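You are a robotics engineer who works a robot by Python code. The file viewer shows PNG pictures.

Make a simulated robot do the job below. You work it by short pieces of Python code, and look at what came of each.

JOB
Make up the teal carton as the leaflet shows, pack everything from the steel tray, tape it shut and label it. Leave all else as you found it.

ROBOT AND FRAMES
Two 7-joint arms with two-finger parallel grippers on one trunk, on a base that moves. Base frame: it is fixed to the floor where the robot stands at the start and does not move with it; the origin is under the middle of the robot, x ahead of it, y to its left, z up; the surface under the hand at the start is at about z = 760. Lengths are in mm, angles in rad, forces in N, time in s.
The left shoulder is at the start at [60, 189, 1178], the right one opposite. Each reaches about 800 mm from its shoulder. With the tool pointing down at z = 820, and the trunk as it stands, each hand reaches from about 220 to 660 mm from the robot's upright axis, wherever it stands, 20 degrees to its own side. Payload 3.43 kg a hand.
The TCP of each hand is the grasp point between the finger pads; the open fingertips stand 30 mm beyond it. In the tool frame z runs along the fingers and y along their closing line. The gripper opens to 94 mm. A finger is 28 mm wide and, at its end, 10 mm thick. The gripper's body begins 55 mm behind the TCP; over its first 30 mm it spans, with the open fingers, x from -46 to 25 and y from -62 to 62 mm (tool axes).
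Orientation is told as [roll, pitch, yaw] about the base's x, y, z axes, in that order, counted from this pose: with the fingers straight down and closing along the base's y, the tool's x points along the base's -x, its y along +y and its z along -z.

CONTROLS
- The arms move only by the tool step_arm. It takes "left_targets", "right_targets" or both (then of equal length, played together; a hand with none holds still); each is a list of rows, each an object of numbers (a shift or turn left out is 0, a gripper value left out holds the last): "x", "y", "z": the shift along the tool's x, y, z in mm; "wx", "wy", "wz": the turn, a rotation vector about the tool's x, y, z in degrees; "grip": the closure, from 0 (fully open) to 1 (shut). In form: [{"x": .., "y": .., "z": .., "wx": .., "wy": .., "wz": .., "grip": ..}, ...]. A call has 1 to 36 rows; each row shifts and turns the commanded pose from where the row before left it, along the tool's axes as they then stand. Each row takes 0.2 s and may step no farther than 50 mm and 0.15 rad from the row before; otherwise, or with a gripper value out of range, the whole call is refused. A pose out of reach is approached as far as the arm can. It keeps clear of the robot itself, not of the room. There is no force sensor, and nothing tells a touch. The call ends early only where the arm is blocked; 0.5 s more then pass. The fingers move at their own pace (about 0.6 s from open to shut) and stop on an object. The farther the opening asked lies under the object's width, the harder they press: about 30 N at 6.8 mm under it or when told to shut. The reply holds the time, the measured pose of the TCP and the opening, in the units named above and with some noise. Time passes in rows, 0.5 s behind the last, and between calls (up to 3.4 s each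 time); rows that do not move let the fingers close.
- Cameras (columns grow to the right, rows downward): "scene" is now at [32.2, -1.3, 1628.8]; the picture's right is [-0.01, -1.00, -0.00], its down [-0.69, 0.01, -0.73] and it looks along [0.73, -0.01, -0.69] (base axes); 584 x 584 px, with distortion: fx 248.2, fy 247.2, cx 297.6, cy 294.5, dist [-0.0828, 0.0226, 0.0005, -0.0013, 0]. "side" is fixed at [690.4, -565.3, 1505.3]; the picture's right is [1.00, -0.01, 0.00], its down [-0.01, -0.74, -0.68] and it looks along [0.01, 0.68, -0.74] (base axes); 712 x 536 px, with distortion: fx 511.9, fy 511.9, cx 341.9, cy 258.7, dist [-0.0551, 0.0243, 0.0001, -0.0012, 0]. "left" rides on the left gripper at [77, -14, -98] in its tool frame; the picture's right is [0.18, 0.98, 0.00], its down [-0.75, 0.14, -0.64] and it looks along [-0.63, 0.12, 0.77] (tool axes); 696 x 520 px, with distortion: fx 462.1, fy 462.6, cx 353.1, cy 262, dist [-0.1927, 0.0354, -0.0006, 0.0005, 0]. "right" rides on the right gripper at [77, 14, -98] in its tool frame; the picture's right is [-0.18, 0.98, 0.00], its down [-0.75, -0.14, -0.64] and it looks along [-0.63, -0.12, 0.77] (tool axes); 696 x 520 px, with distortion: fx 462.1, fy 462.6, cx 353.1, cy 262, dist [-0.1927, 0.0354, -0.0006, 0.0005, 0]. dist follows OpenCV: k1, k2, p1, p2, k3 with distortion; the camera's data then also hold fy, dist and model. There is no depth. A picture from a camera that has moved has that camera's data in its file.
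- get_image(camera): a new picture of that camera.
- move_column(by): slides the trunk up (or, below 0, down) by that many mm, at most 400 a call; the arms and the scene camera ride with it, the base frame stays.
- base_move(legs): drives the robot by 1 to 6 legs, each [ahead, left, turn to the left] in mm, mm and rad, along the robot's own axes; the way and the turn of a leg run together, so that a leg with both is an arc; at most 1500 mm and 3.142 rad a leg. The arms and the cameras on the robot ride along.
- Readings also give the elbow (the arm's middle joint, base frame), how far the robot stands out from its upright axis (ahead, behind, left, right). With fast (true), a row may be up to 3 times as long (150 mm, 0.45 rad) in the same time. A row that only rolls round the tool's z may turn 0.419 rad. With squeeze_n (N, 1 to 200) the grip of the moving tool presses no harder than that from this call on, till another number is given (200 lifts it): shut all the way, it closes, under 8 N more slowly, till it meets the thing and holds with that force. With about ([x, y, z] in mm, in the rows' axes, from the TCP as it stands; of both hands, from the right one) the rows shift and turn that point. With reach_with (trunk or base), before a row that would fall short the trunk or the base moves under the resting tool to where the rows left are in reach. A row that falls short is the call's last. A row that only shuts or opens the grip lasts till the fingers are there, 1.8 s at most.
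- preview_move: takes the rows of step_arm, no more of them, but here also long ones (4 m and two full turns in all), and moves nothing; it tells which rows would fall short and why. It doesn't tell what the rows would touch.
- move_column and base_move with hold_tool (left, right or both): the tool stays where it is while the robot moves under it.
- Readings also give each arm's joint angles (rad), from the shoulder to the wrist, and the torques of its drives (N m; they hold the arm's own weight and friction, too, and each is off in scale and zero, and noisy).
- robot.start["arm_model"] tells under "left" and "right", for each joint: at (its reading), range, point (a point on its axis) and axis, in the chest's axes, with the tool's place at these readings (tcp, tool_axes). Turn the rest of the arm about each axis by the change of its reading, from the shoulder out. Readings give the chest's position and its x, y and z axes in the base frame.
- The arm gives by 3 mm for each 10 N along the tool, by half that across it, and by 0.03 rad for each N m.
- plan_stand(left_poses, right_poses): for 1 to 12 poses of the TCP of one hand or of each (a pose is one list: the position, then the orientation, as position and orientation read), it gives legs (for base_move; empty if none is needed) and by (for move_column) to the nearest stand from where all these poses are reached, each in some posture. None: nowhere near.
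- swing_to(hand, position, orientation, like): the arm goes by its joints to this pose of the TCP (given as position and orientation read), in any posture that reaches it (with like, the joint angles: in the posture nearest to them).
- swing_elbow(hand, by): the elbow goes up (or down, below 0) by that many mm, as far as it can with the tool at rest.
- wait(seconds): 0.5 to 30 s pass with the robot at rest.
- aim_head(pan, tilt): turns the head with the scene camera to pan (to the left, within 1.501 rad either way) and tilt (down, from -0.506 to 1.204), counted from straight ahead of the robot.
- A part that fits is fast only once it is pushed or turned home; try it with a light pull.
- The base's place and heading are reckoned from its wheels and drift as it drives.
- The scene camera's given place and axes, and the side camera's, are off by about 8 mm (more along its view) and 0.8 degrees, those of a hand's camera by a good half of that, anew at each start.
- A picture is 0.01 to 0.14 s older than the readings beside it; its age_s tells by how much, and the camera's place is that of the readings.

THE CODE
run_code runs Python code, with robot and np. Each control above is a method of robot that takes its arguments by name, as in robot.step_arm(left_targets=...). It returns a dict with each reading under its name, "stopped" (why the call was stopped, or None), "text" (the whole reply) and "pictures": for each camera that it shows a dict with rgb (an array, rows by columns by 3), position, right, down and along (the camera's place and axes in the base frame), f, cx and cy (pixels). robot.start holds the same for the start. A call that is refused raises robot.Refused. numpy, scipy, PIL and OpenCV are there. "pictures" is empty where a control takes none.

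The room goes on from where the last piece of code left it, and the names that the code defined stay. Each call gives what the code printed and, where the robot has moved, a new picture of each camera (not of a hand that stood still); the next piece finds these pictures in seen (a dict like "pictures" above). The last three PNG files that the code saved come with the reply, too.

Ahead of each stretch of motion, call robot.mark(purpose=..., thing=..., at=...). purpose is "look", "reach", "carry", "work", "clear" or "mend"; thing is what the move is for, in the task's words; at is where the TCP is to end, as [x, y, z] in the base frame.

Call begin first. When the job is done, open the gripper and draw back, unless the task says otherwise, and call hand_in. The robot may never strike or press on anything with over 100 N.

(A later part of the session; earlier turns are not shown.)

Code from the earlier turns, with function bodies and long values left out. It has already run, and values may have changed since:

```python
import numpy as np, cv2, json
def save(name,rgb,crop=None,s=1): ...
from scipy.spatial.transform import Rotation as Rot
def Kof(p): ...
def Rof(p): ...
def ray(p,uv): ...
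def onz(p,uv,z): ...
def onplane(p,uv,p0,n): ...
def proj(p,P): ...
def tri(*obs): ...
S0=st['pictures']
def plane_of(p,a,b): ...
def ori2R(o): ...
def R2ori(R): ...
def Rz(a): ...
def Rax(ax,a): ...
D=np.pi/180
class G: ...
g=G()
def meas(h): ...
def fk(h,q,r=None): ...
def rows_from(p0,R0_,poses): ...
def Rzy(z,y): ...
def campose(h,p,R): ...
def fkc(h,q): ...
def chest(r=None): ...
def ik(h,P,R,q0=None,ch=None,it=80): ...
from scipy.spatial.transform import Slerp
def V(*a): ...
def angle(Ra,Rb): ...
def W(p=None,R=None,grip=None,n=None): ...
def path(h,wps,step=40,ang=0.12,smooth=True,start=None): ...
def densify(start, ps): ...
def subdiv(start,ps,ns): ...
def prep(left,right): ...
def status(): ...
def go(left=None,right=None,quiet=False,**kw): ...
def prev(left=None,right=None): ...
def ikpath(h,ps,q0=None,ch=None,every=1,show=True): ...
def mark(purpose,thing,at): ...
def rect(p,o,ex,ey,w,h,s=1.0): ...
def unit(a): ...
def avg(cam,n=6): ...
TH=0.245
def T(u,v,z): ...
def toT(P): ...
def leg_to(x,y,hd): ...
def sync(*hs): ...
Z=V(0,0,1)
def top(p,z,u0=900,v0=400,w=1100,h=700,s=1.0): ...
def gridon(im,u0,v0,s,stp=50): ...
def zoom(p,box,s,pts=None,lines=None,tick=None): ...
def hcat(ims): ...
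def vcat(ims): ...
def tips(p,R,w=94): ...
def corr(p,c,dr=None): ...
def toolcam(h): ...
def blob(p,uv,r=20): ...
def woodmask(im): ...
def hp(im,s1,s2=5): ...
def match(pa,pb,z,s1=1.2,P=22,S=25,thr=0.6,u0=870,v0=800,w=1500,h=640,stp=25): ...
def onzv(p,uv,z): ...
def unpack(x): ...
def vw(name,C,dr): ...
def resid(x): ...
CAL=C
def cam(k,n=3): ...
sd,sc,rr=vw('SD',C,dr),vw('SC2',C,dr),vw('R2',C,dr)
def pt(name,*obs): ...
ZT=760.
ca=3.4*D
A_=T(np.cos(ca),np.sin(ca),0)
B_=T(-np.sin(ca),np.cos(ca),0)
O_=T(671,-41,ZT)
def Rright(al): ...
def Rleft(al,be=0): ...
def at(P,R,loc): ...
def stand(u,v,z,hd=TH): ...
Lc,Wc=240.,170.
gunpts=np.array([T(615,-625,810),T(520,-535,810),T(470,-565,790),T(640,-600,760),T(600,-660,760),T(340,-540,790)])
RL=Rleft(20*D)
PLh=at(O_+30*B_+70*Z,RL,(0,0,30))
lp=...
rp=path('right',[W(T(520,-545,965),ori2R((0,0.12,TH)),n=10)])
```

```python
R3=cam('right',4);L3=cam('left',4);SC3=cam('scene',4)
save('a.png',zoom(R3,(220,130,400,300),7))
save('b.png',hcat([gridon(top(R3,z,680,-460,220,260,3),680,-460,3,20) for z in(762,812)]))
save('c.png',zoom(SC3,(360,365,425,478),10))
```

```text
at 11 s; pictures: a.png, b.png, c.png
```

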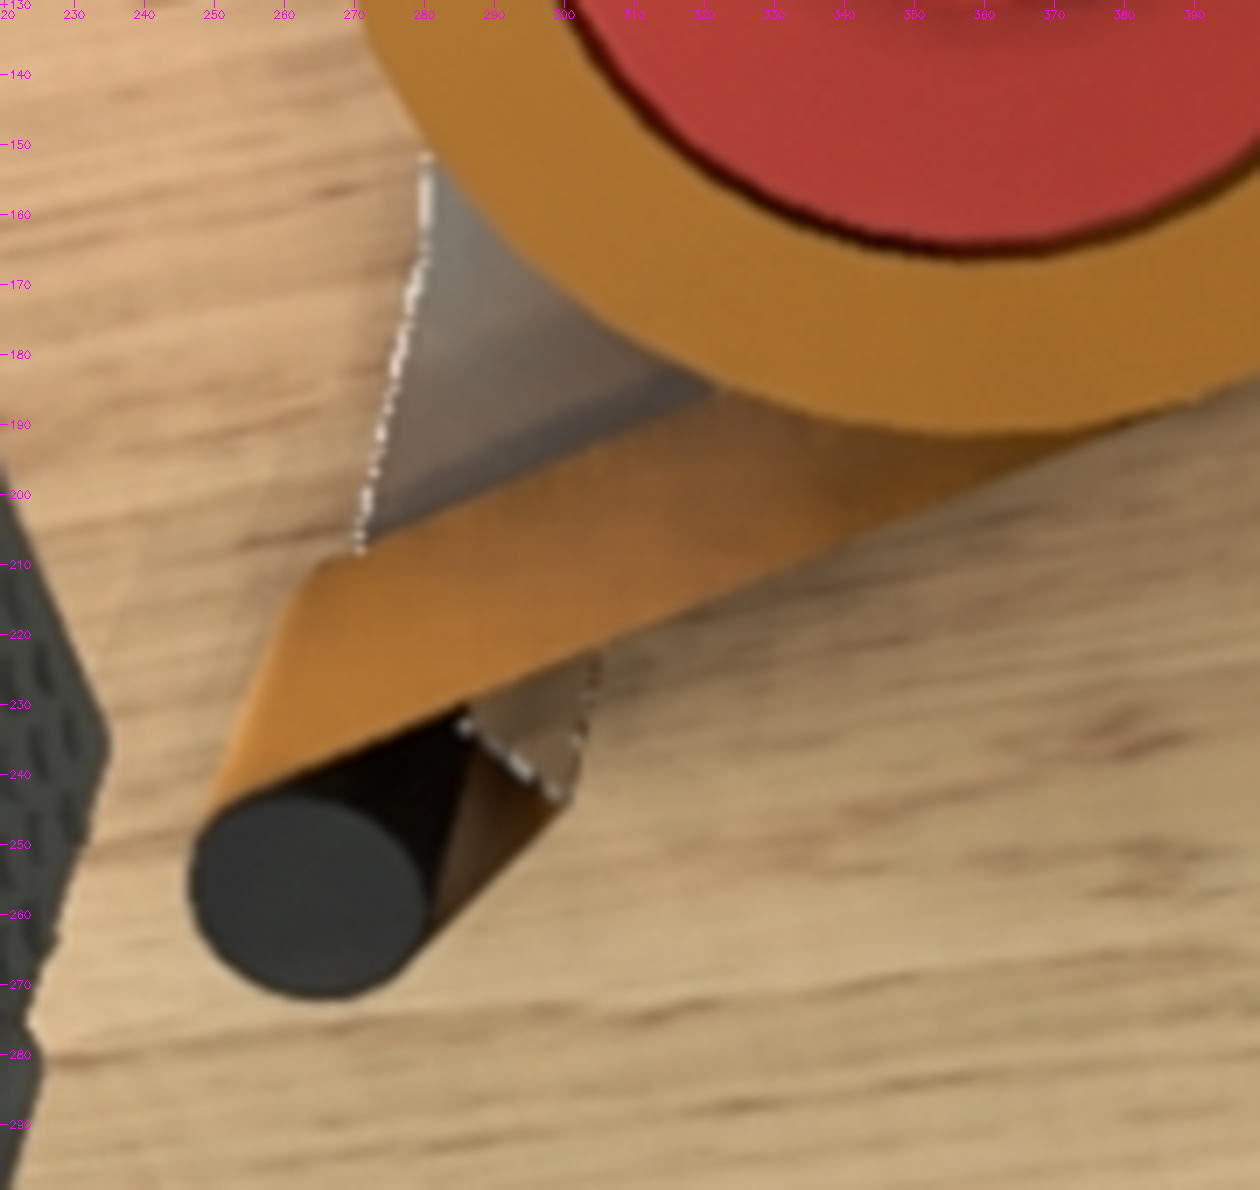

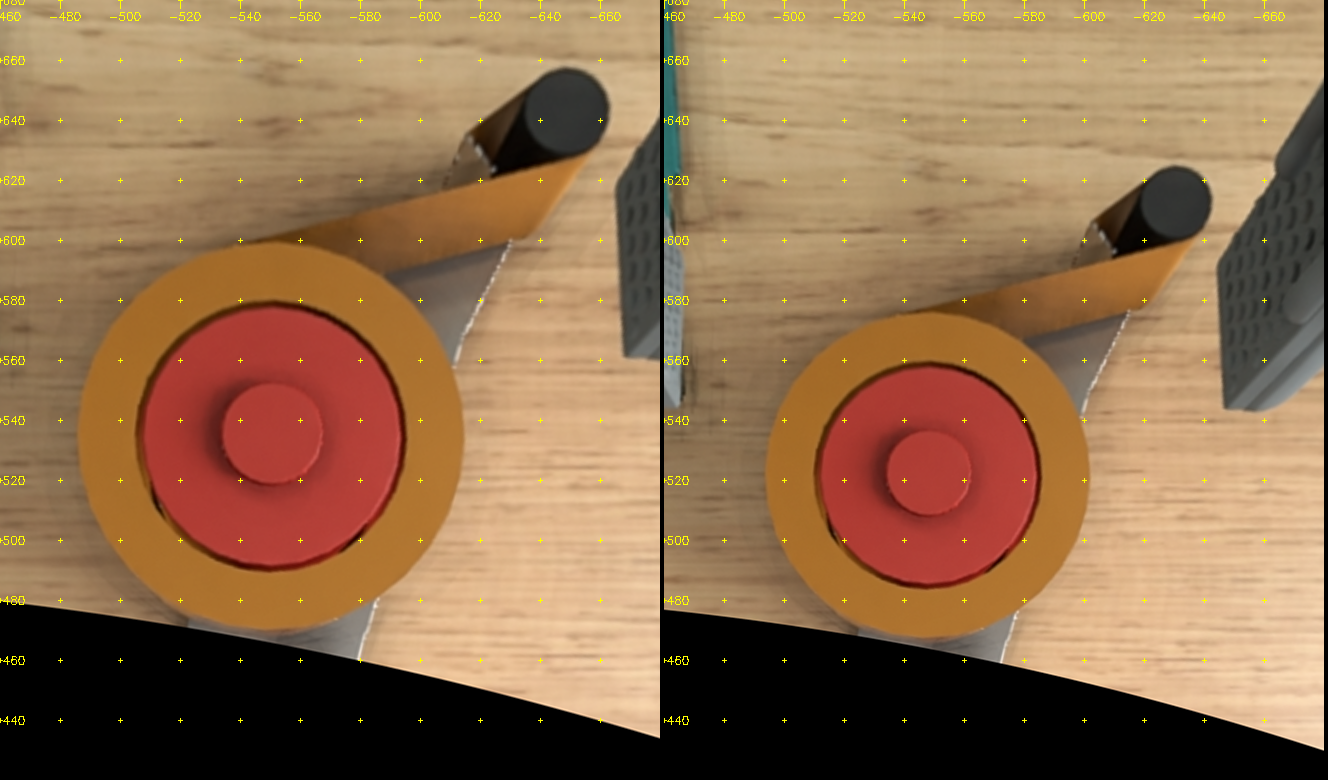

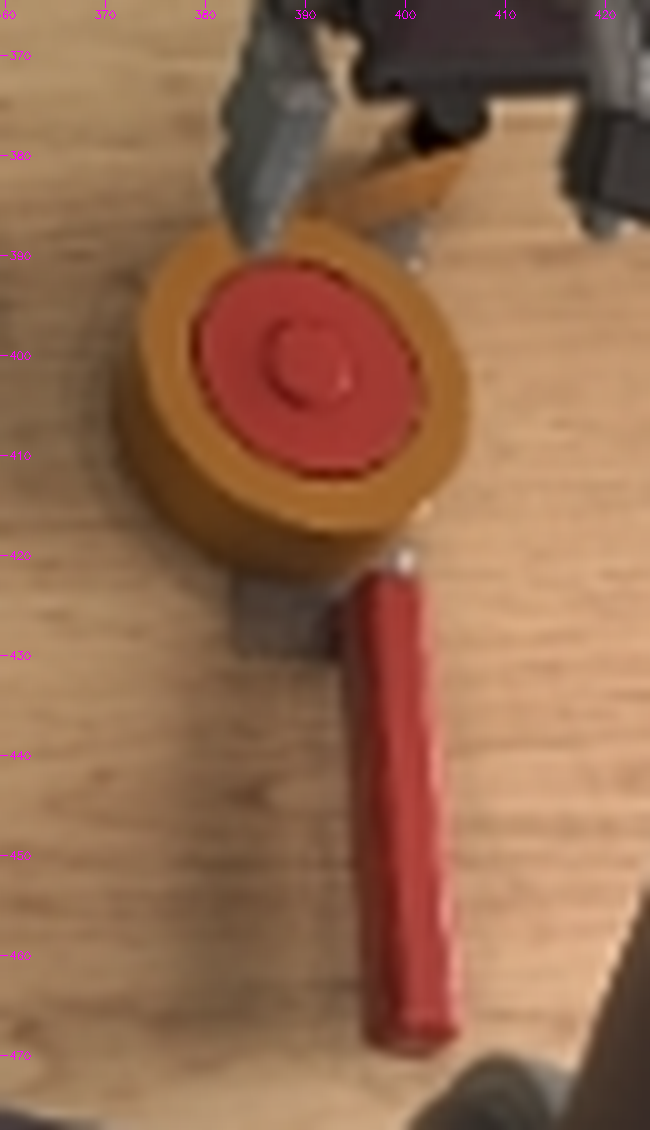

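```python
SD3=cam('side',4)
def register(pa,pbs,z=759.5,**kw):
    # planar shift/turn that brings pa onto the views pbs
    A=[];Bq=[]
    for pb in pbs:
        m=match(pa,pb,z,s1=1.2,S=kw.get('S',14),thr=0.7,stp=kw.get('stp',16),P=kw.get('P',16))
        if len(m)<3: print(' few matches',len(m));continue
        d=np.array([q[2] for q in m]);md=np.median(d,axis=0);ok=np.linalg.norm(d-md,axis=1)<3
        print(' n',len(m),ok.sum(),'shift (right,near)',md)
        A+=list(onzv(pa,[q[0] for q in m],z)[ok]);Bq+=list(onzv(pb,[q[1] for q in m],z)[ok])
    return np.array(A),np.array(Bq)
A1,B1=register(SD3,[R3,L3]);A2,B2=register(rr,[R3])
print('left fold',toT(onz(L3,(346.5,13),766)),toT(onz(L3,(321,162),766)))
print('right fold',toT(onz(R3,(508.5,233),772.5)),toT(onz(R3,(512,312),772.5)))
save('a.png',hcat([zoom(L3,(280,0,380,180),5),zoom(R3,(470,100,570,320),4)]))
```

```text
n 25 25 shift (right,near) [ 0.24 -2.06]
 n 18 15 shift (right,near) [ 0.23 -0.59]
 n 41 41 shift (right,near) [ 0.26 -1.92]
left fold [620.33 -42.6  766.  ] [689.5  -37.88 766.  ]
right fold [ 646.62 -453.71  772.5 ] [ 727.42 -449.78  772.5 ]
at 11 s; pictures: a.png
```

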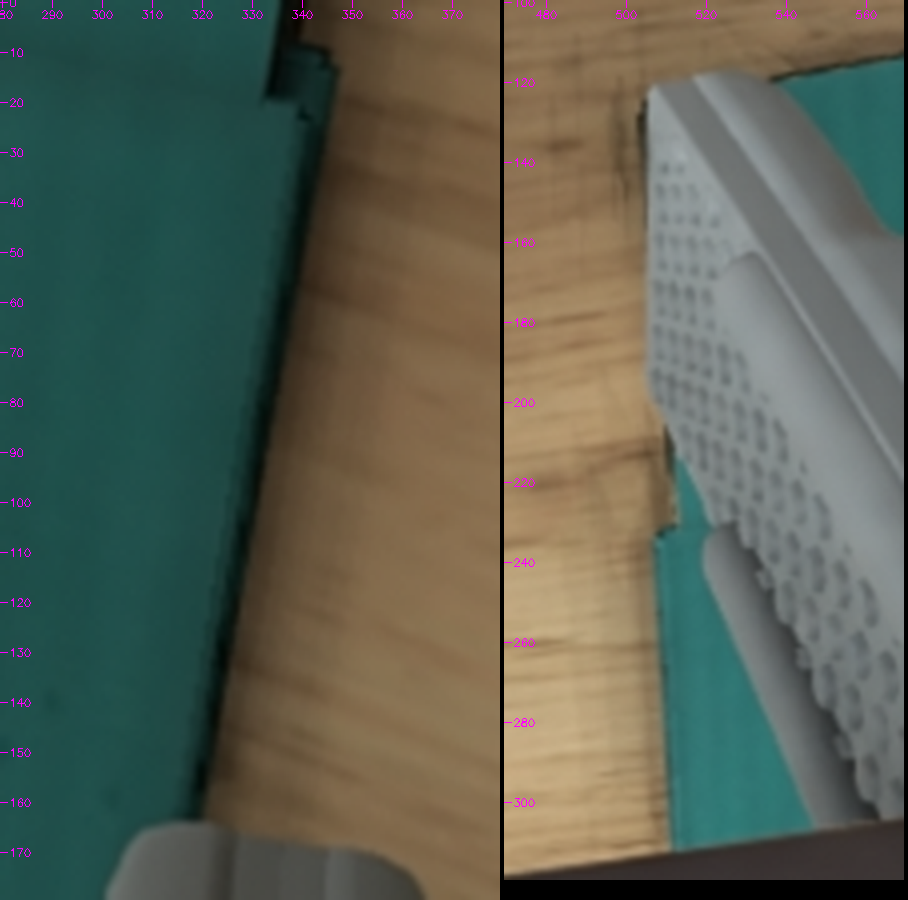

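```python
O_=T(672.5,-40,ZT)
def gw(w): return float(np.clip(1-w/94.,0,1))
def lpose(b,al,h=0.8,be=0):
    # right outer corner of the shut left fingers at b; lowest corner h above the bench
    R=Rleft(al,be);return at(O_+b*B_+(h+20*np.sin(al)*np.cos(be)+14*np.sin(be))*Z,R,(0,-10,30)),R
WR=56.
def rpose(b,z,al,be=0):
    R=Rax(B_,-be)@Rright(al);return at(O_+b*B_+z*Z,R,(0,-WR/2,30)),R
pl1,Rl1=lpose(5,8*D,2);pr1,Rr1=rpose(-417,5.5,16*D)
rp=path('right',[W(pr1+V(0,0,70)-25*B_-25*A_,Rr1,gw(WR),n=6),W(pr1+V(0,0,18)-4*B_,n=2),W(pr1,n=2)])
lp=path('left',[W(pl1+V(0,0,20)+4*B_,Rl1,n=8),W(pl1,n=2)])
prev(lp,rp)
mark('reach','teal carton',pr1)
go(lp,rp)
```

```text
10 rows: every row is in reach
left [655.9 142.1 793.5] ori [-0.14 -0.    0.3 ] w 0.0 | err [-0.5 -0.4  0.4] 0.006 q [ 0.1   1.19  0.33  1.08  0.27  0.56 -0.28] tq [ -0.24 -16.28  -8.39  -2.9    0.02   0.22   0.01]
right [ 778.8 -257.1  806. ] ori [ 0.28 -0.    0.3 ] w 56.1 | err [-2.7 -1.4  3.9] 0.006 q [ 0.15  1.3   0.23  0.94  0.41  0.76 -0.52] tq [  0.17 -15.65 -10.16  -3.3    0.35   0.03  -0.03]
t 14.3 base [182.3, -185.9, 0.245] chest [186.3, -188.7, 1180.6] stopped None
at 14 s; pictures: scene, right, left, side
```

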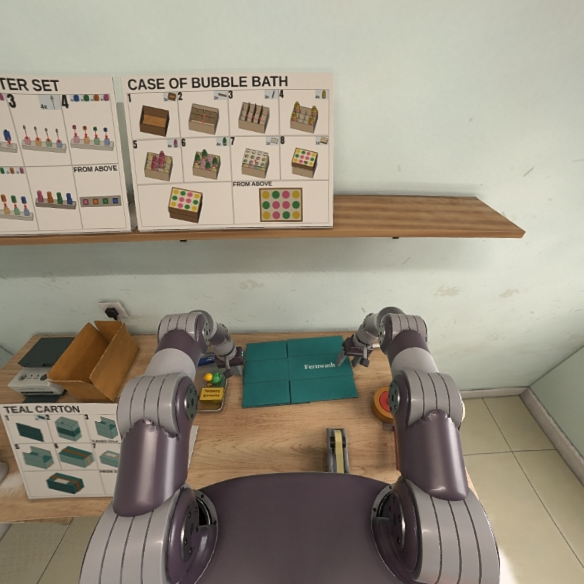

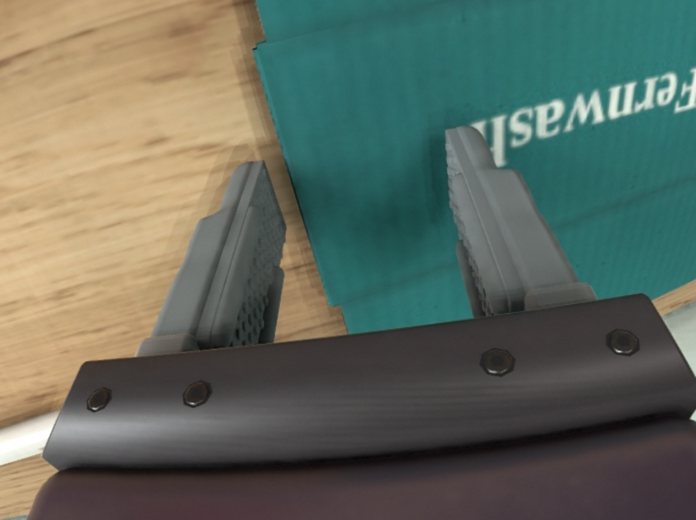

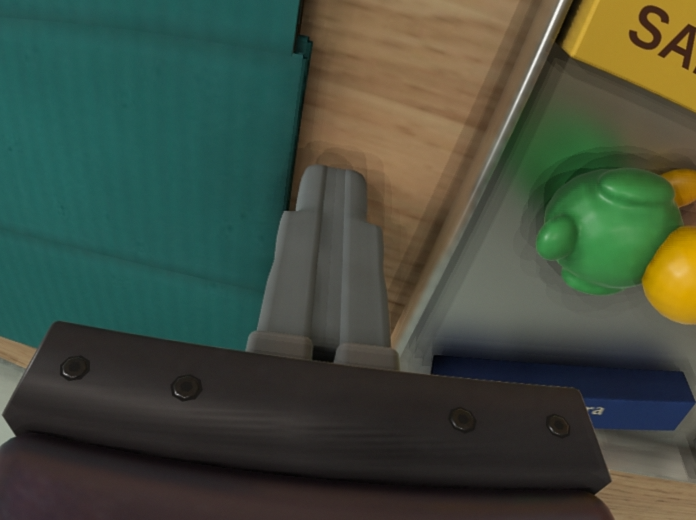

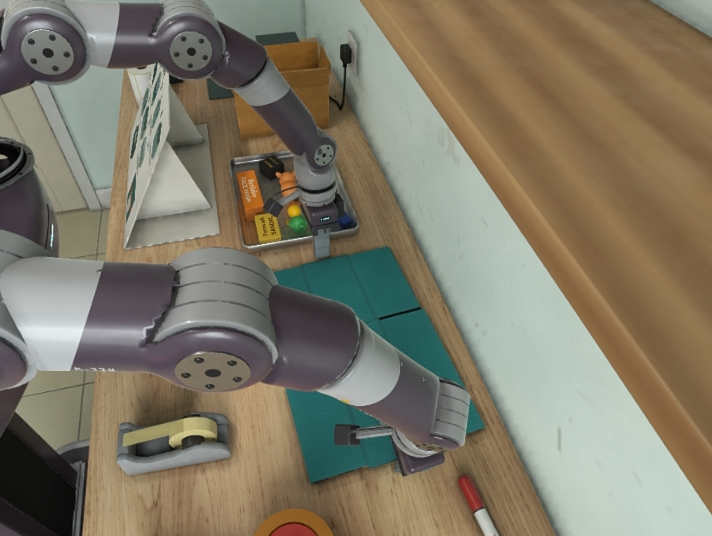

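```python
def tcp_from_cam(h,p):
    t=toolcam(h);Rt=Rot.from_matrix(Rof(t)).as_matrix();Rw=Rot.from_matrix(Rof(p)).as_matrix()
    R=Rw.T@Rt;return p['position']-R@t['position'],R
def hand(h,n=5):
    p=avg(h,n);return corr(p,CAL[h]),tcp_from_cam(h,p)
def loc(P): d=P-O_;return V(d@A_,d@B_,d[2])
R4,(p,R)=hand('right');print('R pad edge',loc(p+R@V(0,-28,30)),'outer',loc(p+R@V(0,-38,30)),p-g.cmd['right'][0],Rot.from_matrix(R@g.cmd['right'][1].T).as_rotvec()*1000)
print(loc(onz(R4,(252,50),772.5)),loc(onz(R4,(330,305),772.5)))
L4,(p,R)=hand('left');print('L corner',loc(p+R@V(0,-10,30)),loc(p+R@V(0,10,30)),p-g.cmd['left'][0],Rot.from_matrix(R@g.cmd['left'][1].T).as_rotvec()*1000)
print(loc(onz(L4,(312,42),763)),loc(onz(L4,(291,200),763)))
print(loc(pr1+Rr1@V(0,-28,30)))
A1,B1=register(SD3,[R4,L4])
save('a.png',hcat([zoom(R4,(170,30,370,340),3.5),zoom(L4,(250,20,420,260),4.5)]))
```

```text
R pad edge [  -2.89 -416.5     8.82] outer [  -2.87 -426.1     6.04] [-3.07 -0.54  3.37] [ 4.29 -4.49  0.11]
[ -50.85 -410.9    12.5 ] [  49.09 -410.55   12.5 ]
L corner [-0.85  3.86  6.54] [-0.82 23.65  3.7 ] [-0.57 -1.29  1.71] [-1.78 -3.94 -0.75]
[-51.15   0.05   3.  ] [2.66 0.44 3.  ]
[  -0.  -417.     5.5]
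 n 12 8 shift (right,near) [-1.27  0.03]
 n 4 2 shift (right,near) [ 2.96 -1.85]
at 14 s; pictures: a.png
```

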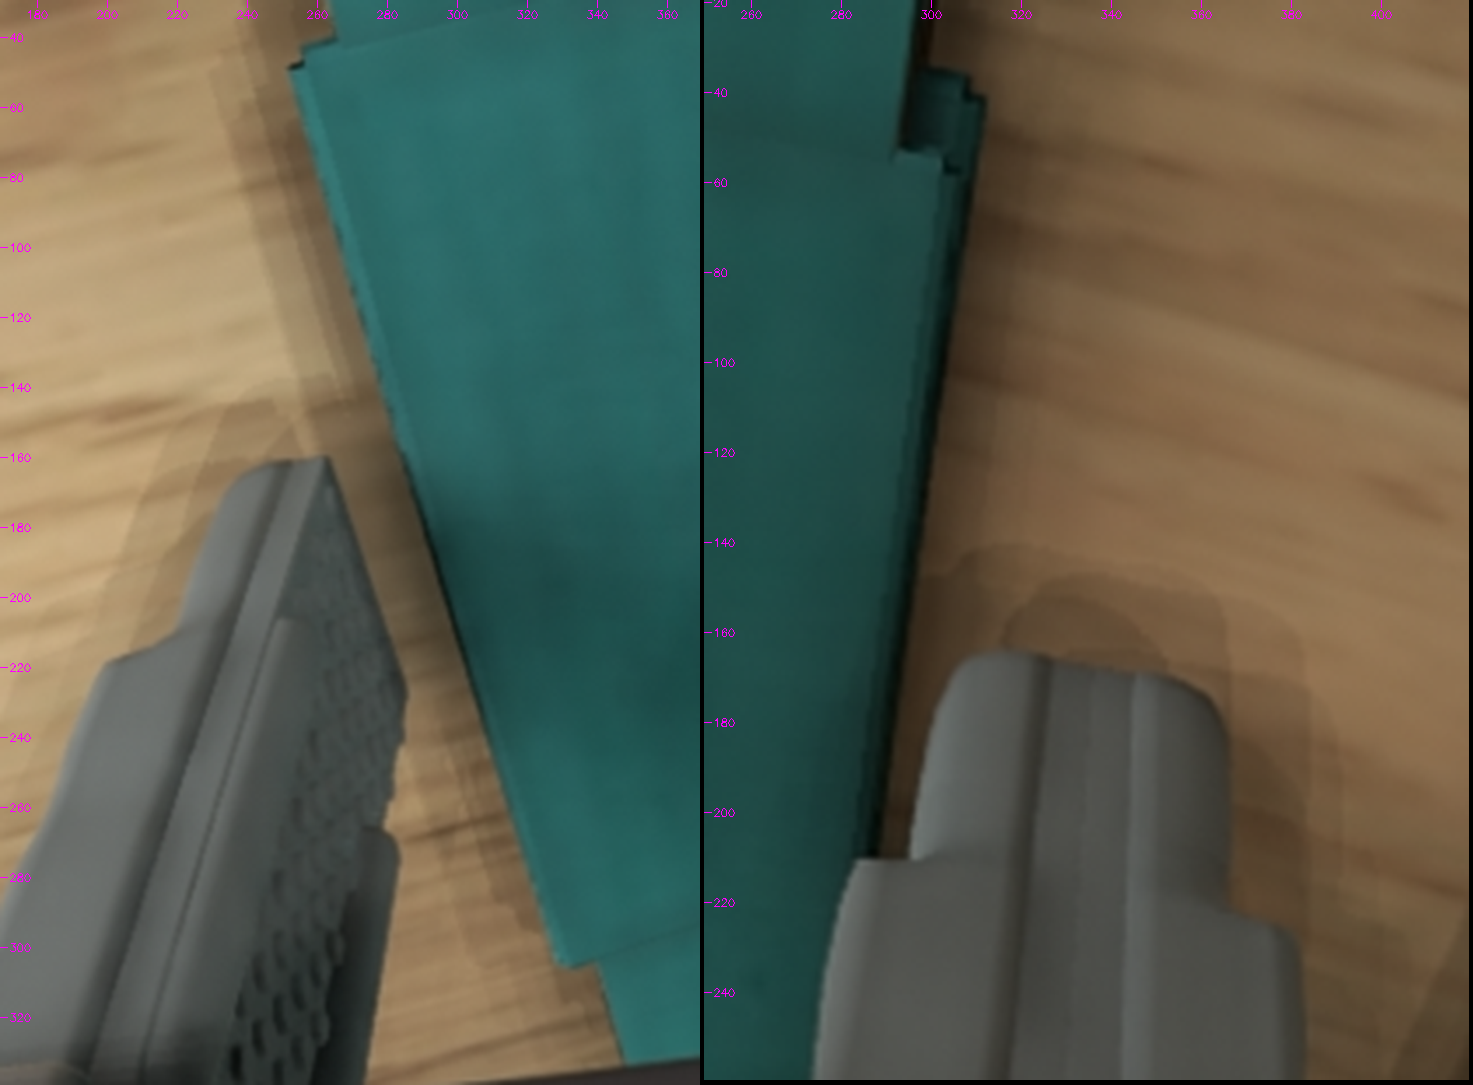

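```python
def resync(*hs,n=8):
    for h in hs or('left','right'): g.cmd[h]=tcp_from_cam(h,avg(h,n))
resync()
def opening(th,bL,alL,alR,be=0,sq=3.5,rho=1.0*D):
    # corner of the right fold for the opening angle th
    cb=-(Lc+Wc*np.cos(th))-0.7+sq;cz=Wc*np.sin(th)+3
    cb,cz=cb*np.cos(rho)+cz*np.sin(rho),-cb*np.sin(rho)+cz*np.cos(rho)
    return bL+cb,cz
pl2,Rl2=lpose(3,8*D,0.5);pl3,_=lpose(-0.5,8*D,0.5)
pr2,Rr2=rpose(-415,4.3,16*D);pr3,_=rpose(-406.5,4.3,16*D)
lp=[(pl2,Rl2),(pl3,Rl2),(pl3,Rl2)];rp=[(pr2,Rr2),(pr3,Rr2),(pr3,Rr2)]
for th in(6,12,18,24,30):
    cb,cz=opening(th*D,0,0,0,rho=0.5*D)
    rp.append(rpose(cb+2,cz-6-th*0.2,16*D));lp.append((pl3,Rl2))
    print(th,cb,cz)
mark('work','teal carton',rp[-1][0])
go([x+(None,) for x in lp],[x+(None,) for x in rp])
```

```text
6 -406.07200400934613 24.314366329950953
12 -403.13510975471496 41.8645543588843
18 -398.37980992938014 59.01161157827247
24 -391.8582045933386 75.56767124096746
30 -383.64174581938573 91.3513416927265
left [656.  140.8 791.5] ori [-0.13  0.    0.3 ] w 0.0 | err [-2.1  3.5 -0.1] 0.014 q [ 0.09  1.2   0.33  1.08  0.24  0.55 -0.24] tq [ -3.52 -15.32  -8.45  -3.45   0.97   0.68  -0.02]
right [ 773.8 -225.3  875.7] ori [0.27 0.01 0.31] w 57.3 | err [ 2.9 -3.3 -0.2] 0.013 q [ 0.08  1.1   0.24  1.08  0.38  0.8  -0.42] tq [ -3.02 -14.8   -9.95  -3.42   1.47   0.72  -0.04]
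t 16.8 base [182.3, -185.8, 0.246] chest [185.9, -188.2, 1180.5] stopped None
at 17 s; pictures: scene, right, side
```

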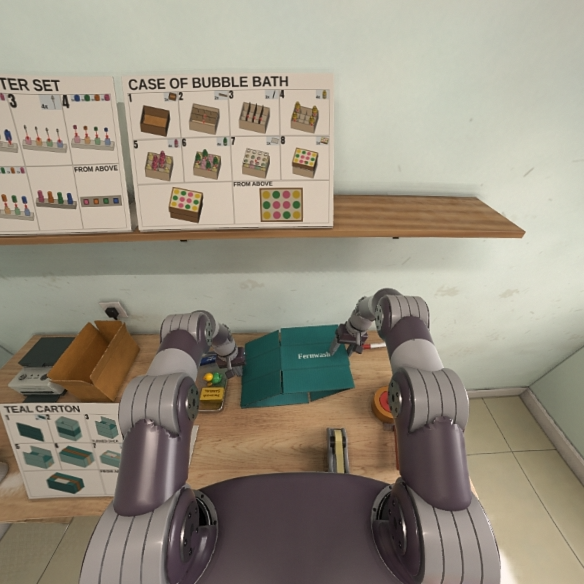

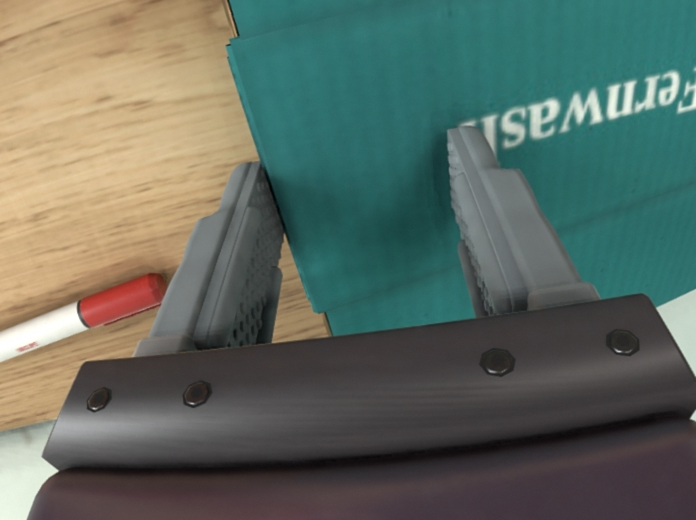

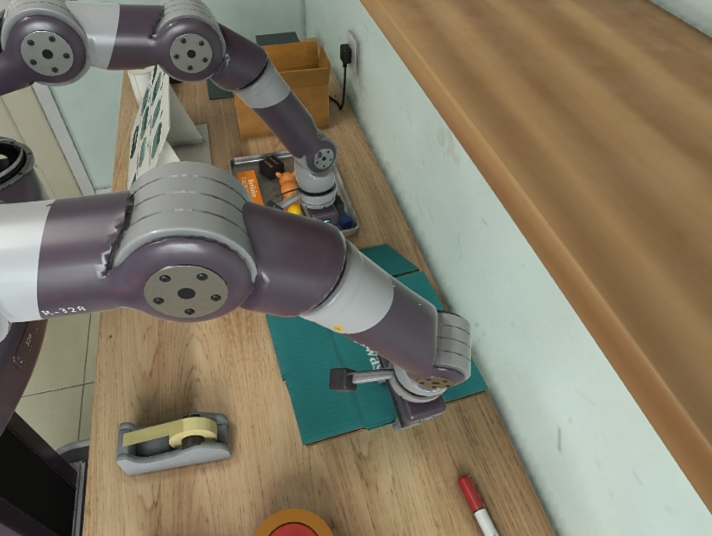

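```python
def both(th,bL,alL,beL,alR,beR,rho=1.2*D,sq=5):
    cb=-(Lc+Wc*np.cos(th))-0.7+sq;cz=168*np.sin(th)+6
    cb,cz=cb*np.cos(rho)+cz*np.sin(rho),-cb*np.sin(rho)+cz*np.cos(rho)
    h=WR*np.sin(alR)*np.cos(beR)
    r=rpose(bL+cb+h*min(np.tan(alR),1/np.tan(th)),cz-h+14*np.sin(beR),alR,beR)
    hl=20*np.sin(alL)
    l=lpose(bL-0.5-max(0,hl-4)/np.tan(th),alL,0.8,beL)
    return l+(None,),r+(None,)
def sched(th):
    f=np.clip((th-30)/80,0,1)
    return both(th*D,-60*f,(8+38*f)*D,12*f*D,(16+14*f)*D,12*f*D,rho=(0.3+1.0*min(1,f*3))*D)
ths=np.arange(36,109,6.)
lp=[sched(t)[0] for t in ths];rp=[sched(t)[1] for t in ths]
print(loc(sched(30)[1][0]),loc(g.cmd['right'][0]))
prev(lp,rp)
mark('work','teal carton',rp[-1][0])
go(lp,rp)
```

```text
[   0.   -359.38  113.12] [  -0.   -363.    115.91]
13 rows: every row is in reach
left [666.1  97.9 790.1] ori [-0.79 -0.2   0.3 ] w 0.0 | err [-1.5  0.6 -1.2] 0.005 q [ 0.26  1.29  0.44  0.96  1.17  0.9  -1.26] tq [ -1.11 -15.79  -8.64  -3.39   0.37   1.28   0.01]
right [ 728.5 -104.9  944.2] ori [ 0.51 -0.2   0.31] w 56.3 | err [ 3.  -0.5 -0.5] 0.008 q [-0.08  0.74  0.49  1.26  0.92  0.66 -0.78] tq [ -0.94 -13.31 -10.52  -3.87   0.61   0.36   0.01]
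t 20.1 base [182.3, -185.9, 0.245] chest [186.4, -187.9, 1176.0] stopped None
at 20 s; pictures: scene, right, left, side
```

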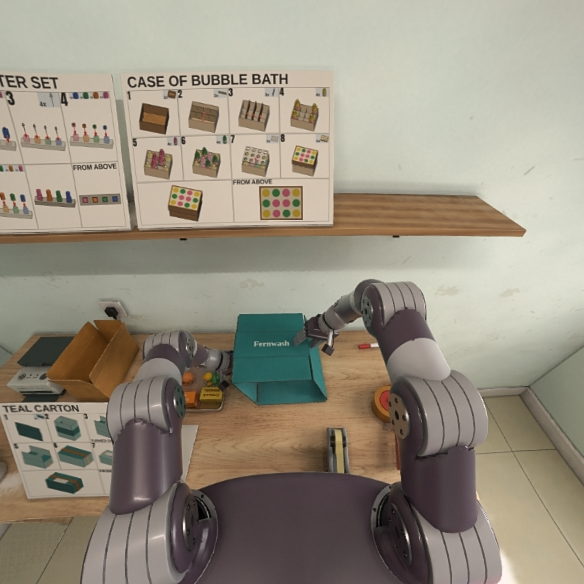

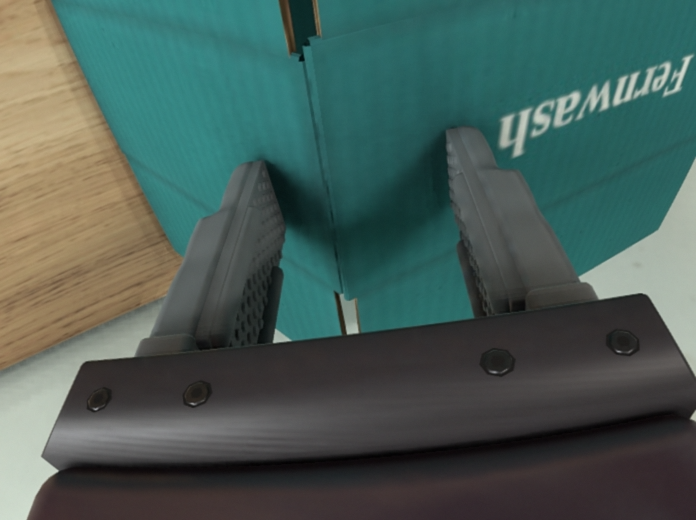

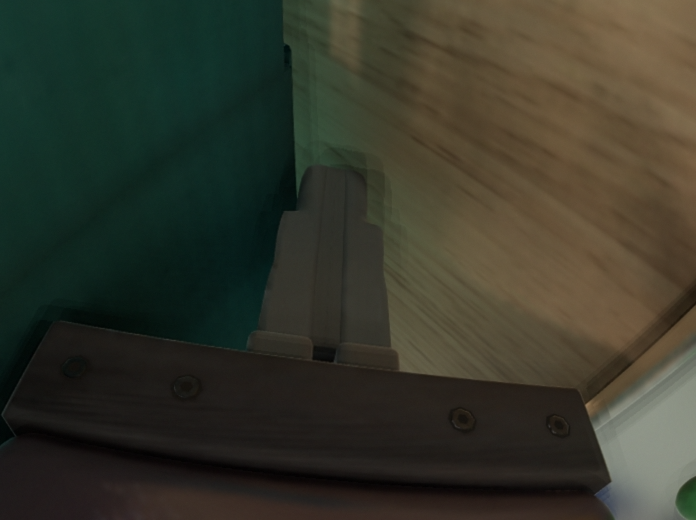

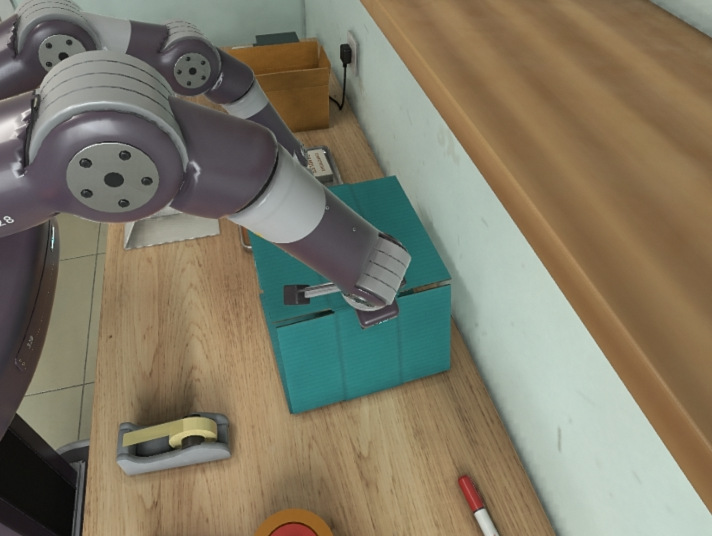

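```python
rp=[both(t*D,-58.5,45*D,12*D,29.6*D,11.7*D,rho=1.6*D)[1] for t in(102,95,88,81)]
mark('clear','teal carton',rp[-1][0])
go(None,rp)
SC=cam('scene');SD=cam('side');Rc=cam('right')
save('a.png',zoom(SC,(220,300,345,415),8))
```

```text
left [666.3  97.6 790.3] ori [-0.78 -0.2   0.3 ] w 0.0 | err [-1.3  0.3 -1. ] 0.007 q [ 0.26  1.29  0.44  0.97  1.17  0.89 -1.26] tq [ -0.64 -16.03  -8.27  -2.86   0.43   1.1    0.  ]
right [ 748.2 -167.2  954.5] ori [ 0.52 -0.2   0.31] w 55.8 | err [ 3.3 -0.9  0.5] 0.006 q [ 0.06  0.73  0.48  1.26  0.85  0.74 -0.84] tq [ -1.1  -14.36 -10.57  -3.43   0.5    0.19   0.01]
t 21.4 base [182.3, -185.9, 0.245] chest [186.5, -188.2, 1176.0] stopped None
at 21 s; pictures: scene, right, side, a.png
```

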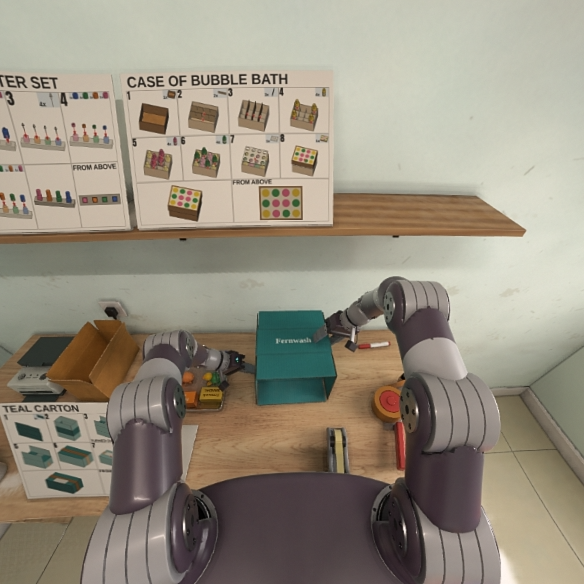

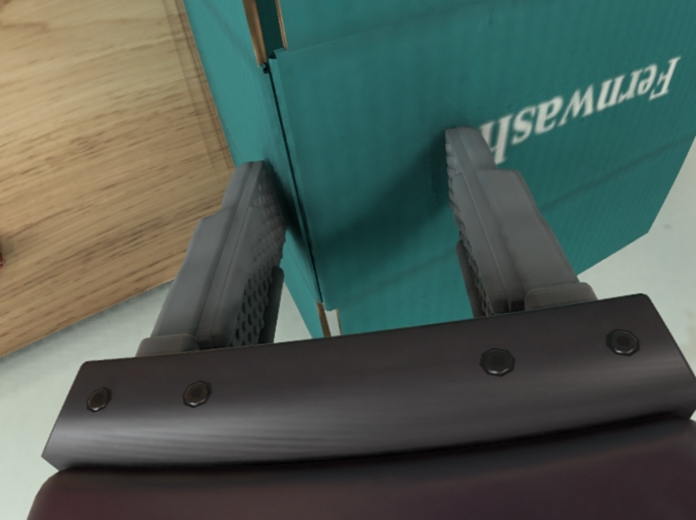

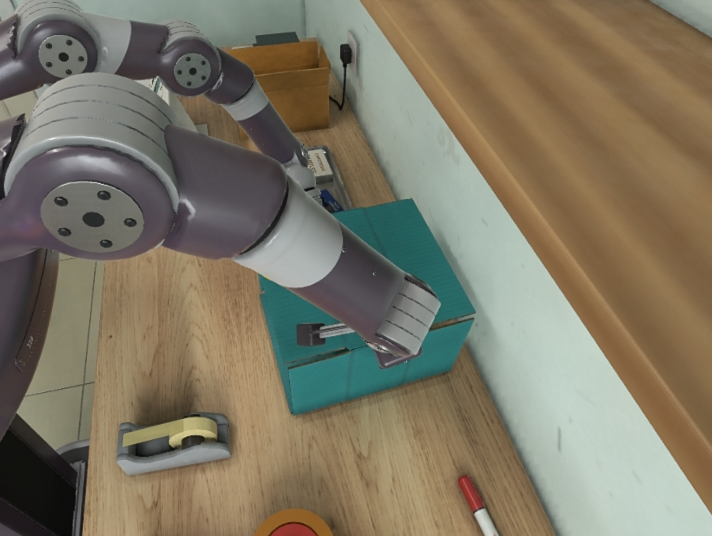

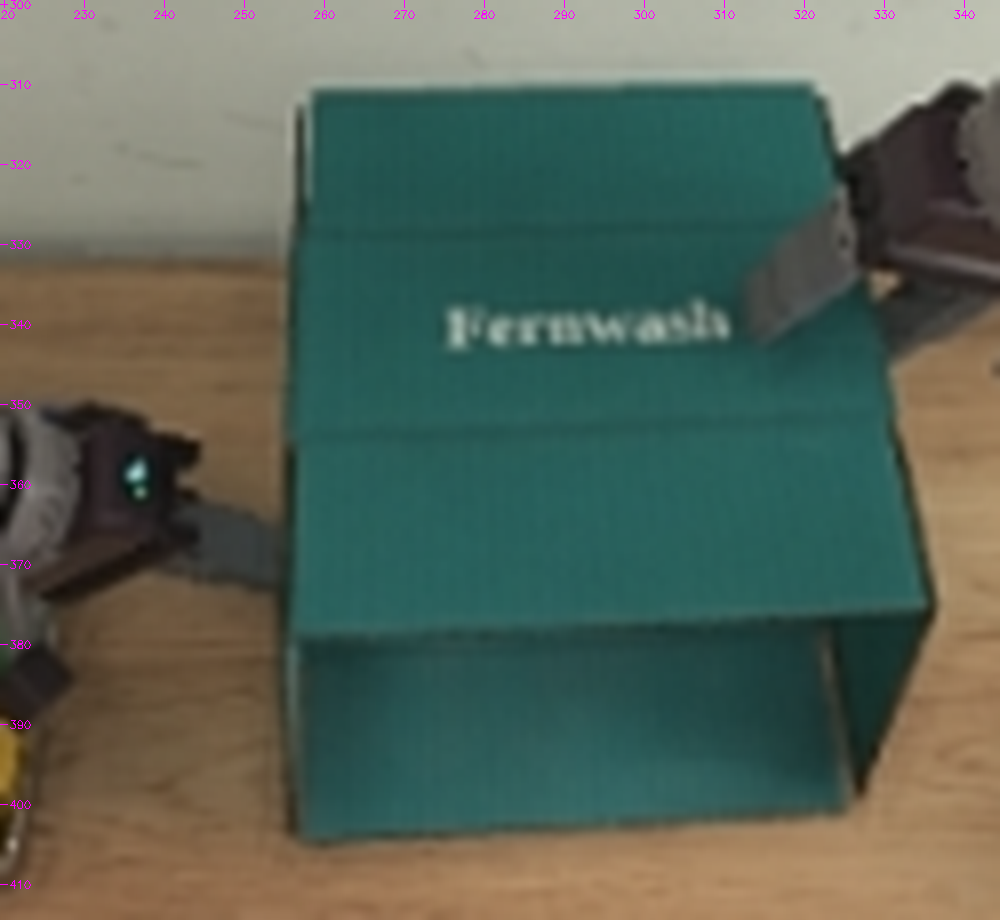

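```python
def ptl(name,*obs):
    X,e=tri(*obs);print(name,loc(X).round(1),e);return X
save('a.png',zoom(SD,(250,185,490,425),5))
ptl('top far left',(SC,(258.5,311)),(SD,(411.5,198.5)))
ptl('top far right',(SC,(321,310)),(SD,(474.5,315)))
ptl('top near right',(SC,(335,375)),(SD,(288,364)))
ptl('low near right',(SC,(327,399)),(SD,(292,413)))
print(loc(onz(SC,(257,404.5),761)),loc(onz(SC,(325.5,401),761)))
for uv in[(275,57),(320,305)]: print(loc(onz(Rc,uv,931)))
p,R=tcp_from_cam('right',avg('right',5));print('tips',loc(p+R@V(14,-28,30)),loc(p+R@V(-14,-28,30)),loc(p+R@V(14,28,30)),loc(p+R@V(-14,28,30)))
```

```text
top far left [132.3 -74.9 189.6] [0.1, 0.1]
top far right [ 134.3 -307.6  170.5] [1.9, 1.9]
top near right [-133.9 -308.   169. ] [0.5, 0.5]
low near right [-136.4 -297.6    9.7] [0.1, 0.1]
[-132.05  -56.5     1.  ] [-139.37 -292.66    1.  ]
[ -50.77 -308.35  171.  ]
[  48.39 -311.26  171.  ]
tips [ -11.11 -312.09  152.69] [  16.34 -312.06  158.25] [ -16.63 -263.37  179.74] [  10.81 -263.35  185.3 ]
at 21 s; pictures: a.png
```

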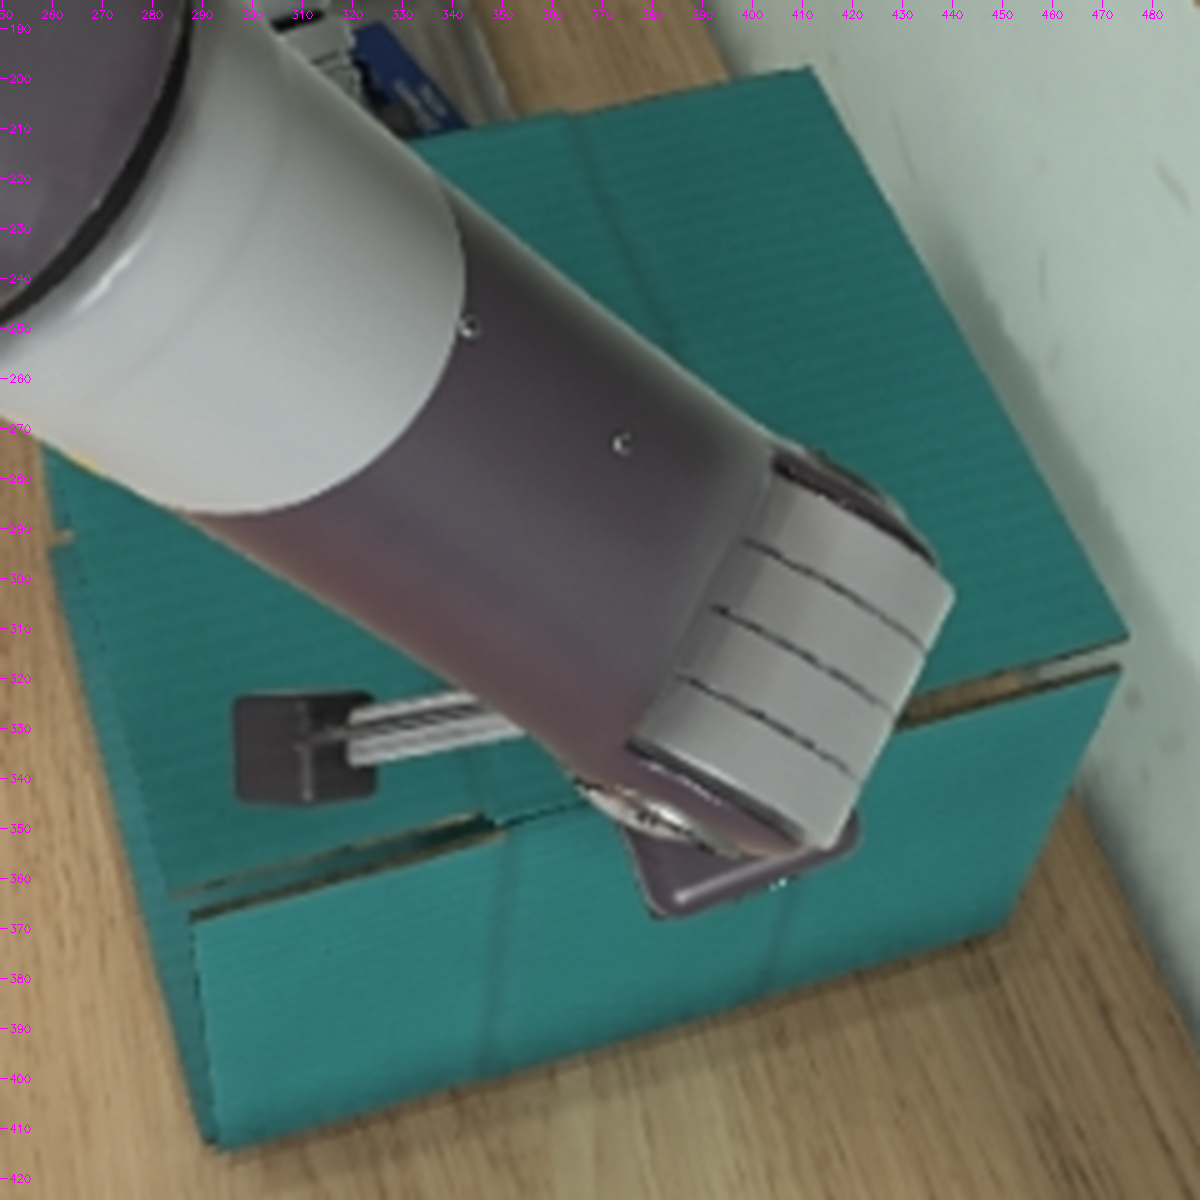

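```python
HL,HS,FL=102.,96.,85.
def boxlines(c,Rb,th=np.pi/2,fl=None,L=240.,Wd=170.):
    # box axes: x along the long wall, y across, z along the sleeve; fl: fold angles inward of the +z flaps then the -z flaps (long -y, short +x, long +y, short -x)
    fl=np.zeros(8) if fl is None else fl
    d=V(np.cos(th),np.sin(th),0)*Wd;e=V(L,0,0);z=V(0,0,1)
    cs=[-e/2-d/2,e/2-d/2,e/2+d/2,-e/2+d/2];out=[]
    for i in range(4):
        a,b=cs[i],cs[(i+1)%4];t=unit(b-a);n=np.cross(z,t);H=(HL if i%2==0 else HS)/2
        out.append([a-H*z,b-H*z,b+H*z,a+H*z,a-H*z])
        for k,s in((0,1),(4,-1)):
            f=FL*(np.cos(fl[i+k])*s*z+np.sin(fl[i+k])*n);a2=a+3*t+s*H*z;b2=b-3*t+s*H*z
            out.append([a2,a2+f,b2+f,b2])
    return [np.array(l)@Rb.T+c for l in out]
Rb=np.array([-B_,Z,-A_]).T
print(np.linalg.det(Rb))
ln=boxlines(O_-184*B_+86*Z-A_,Rb,86*D)
Lc_=cam('left')
save('a.png',hcat([zoom(SC,(240,300,345,415),7,lines=ln),zoom(SD,(250,185,490,425),3.4,lines=ln)]))
Lb=dict(Lc_);Lb['rgb']=np.clip(Lc_['rgb'].astype(float)*2.2,0,255).astype(np.uint8)
save('b.png',hcat([zoom(Lb,(0,0,696,380),1.1,lines=[l for l in ln[9:10]]),zoom(Rc,(0,0,696,380),1.1,lines=ln[3:4]+ln[6:7])]))
```

```text
1.0
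at 21 s; pictures: a.png, b.png
```

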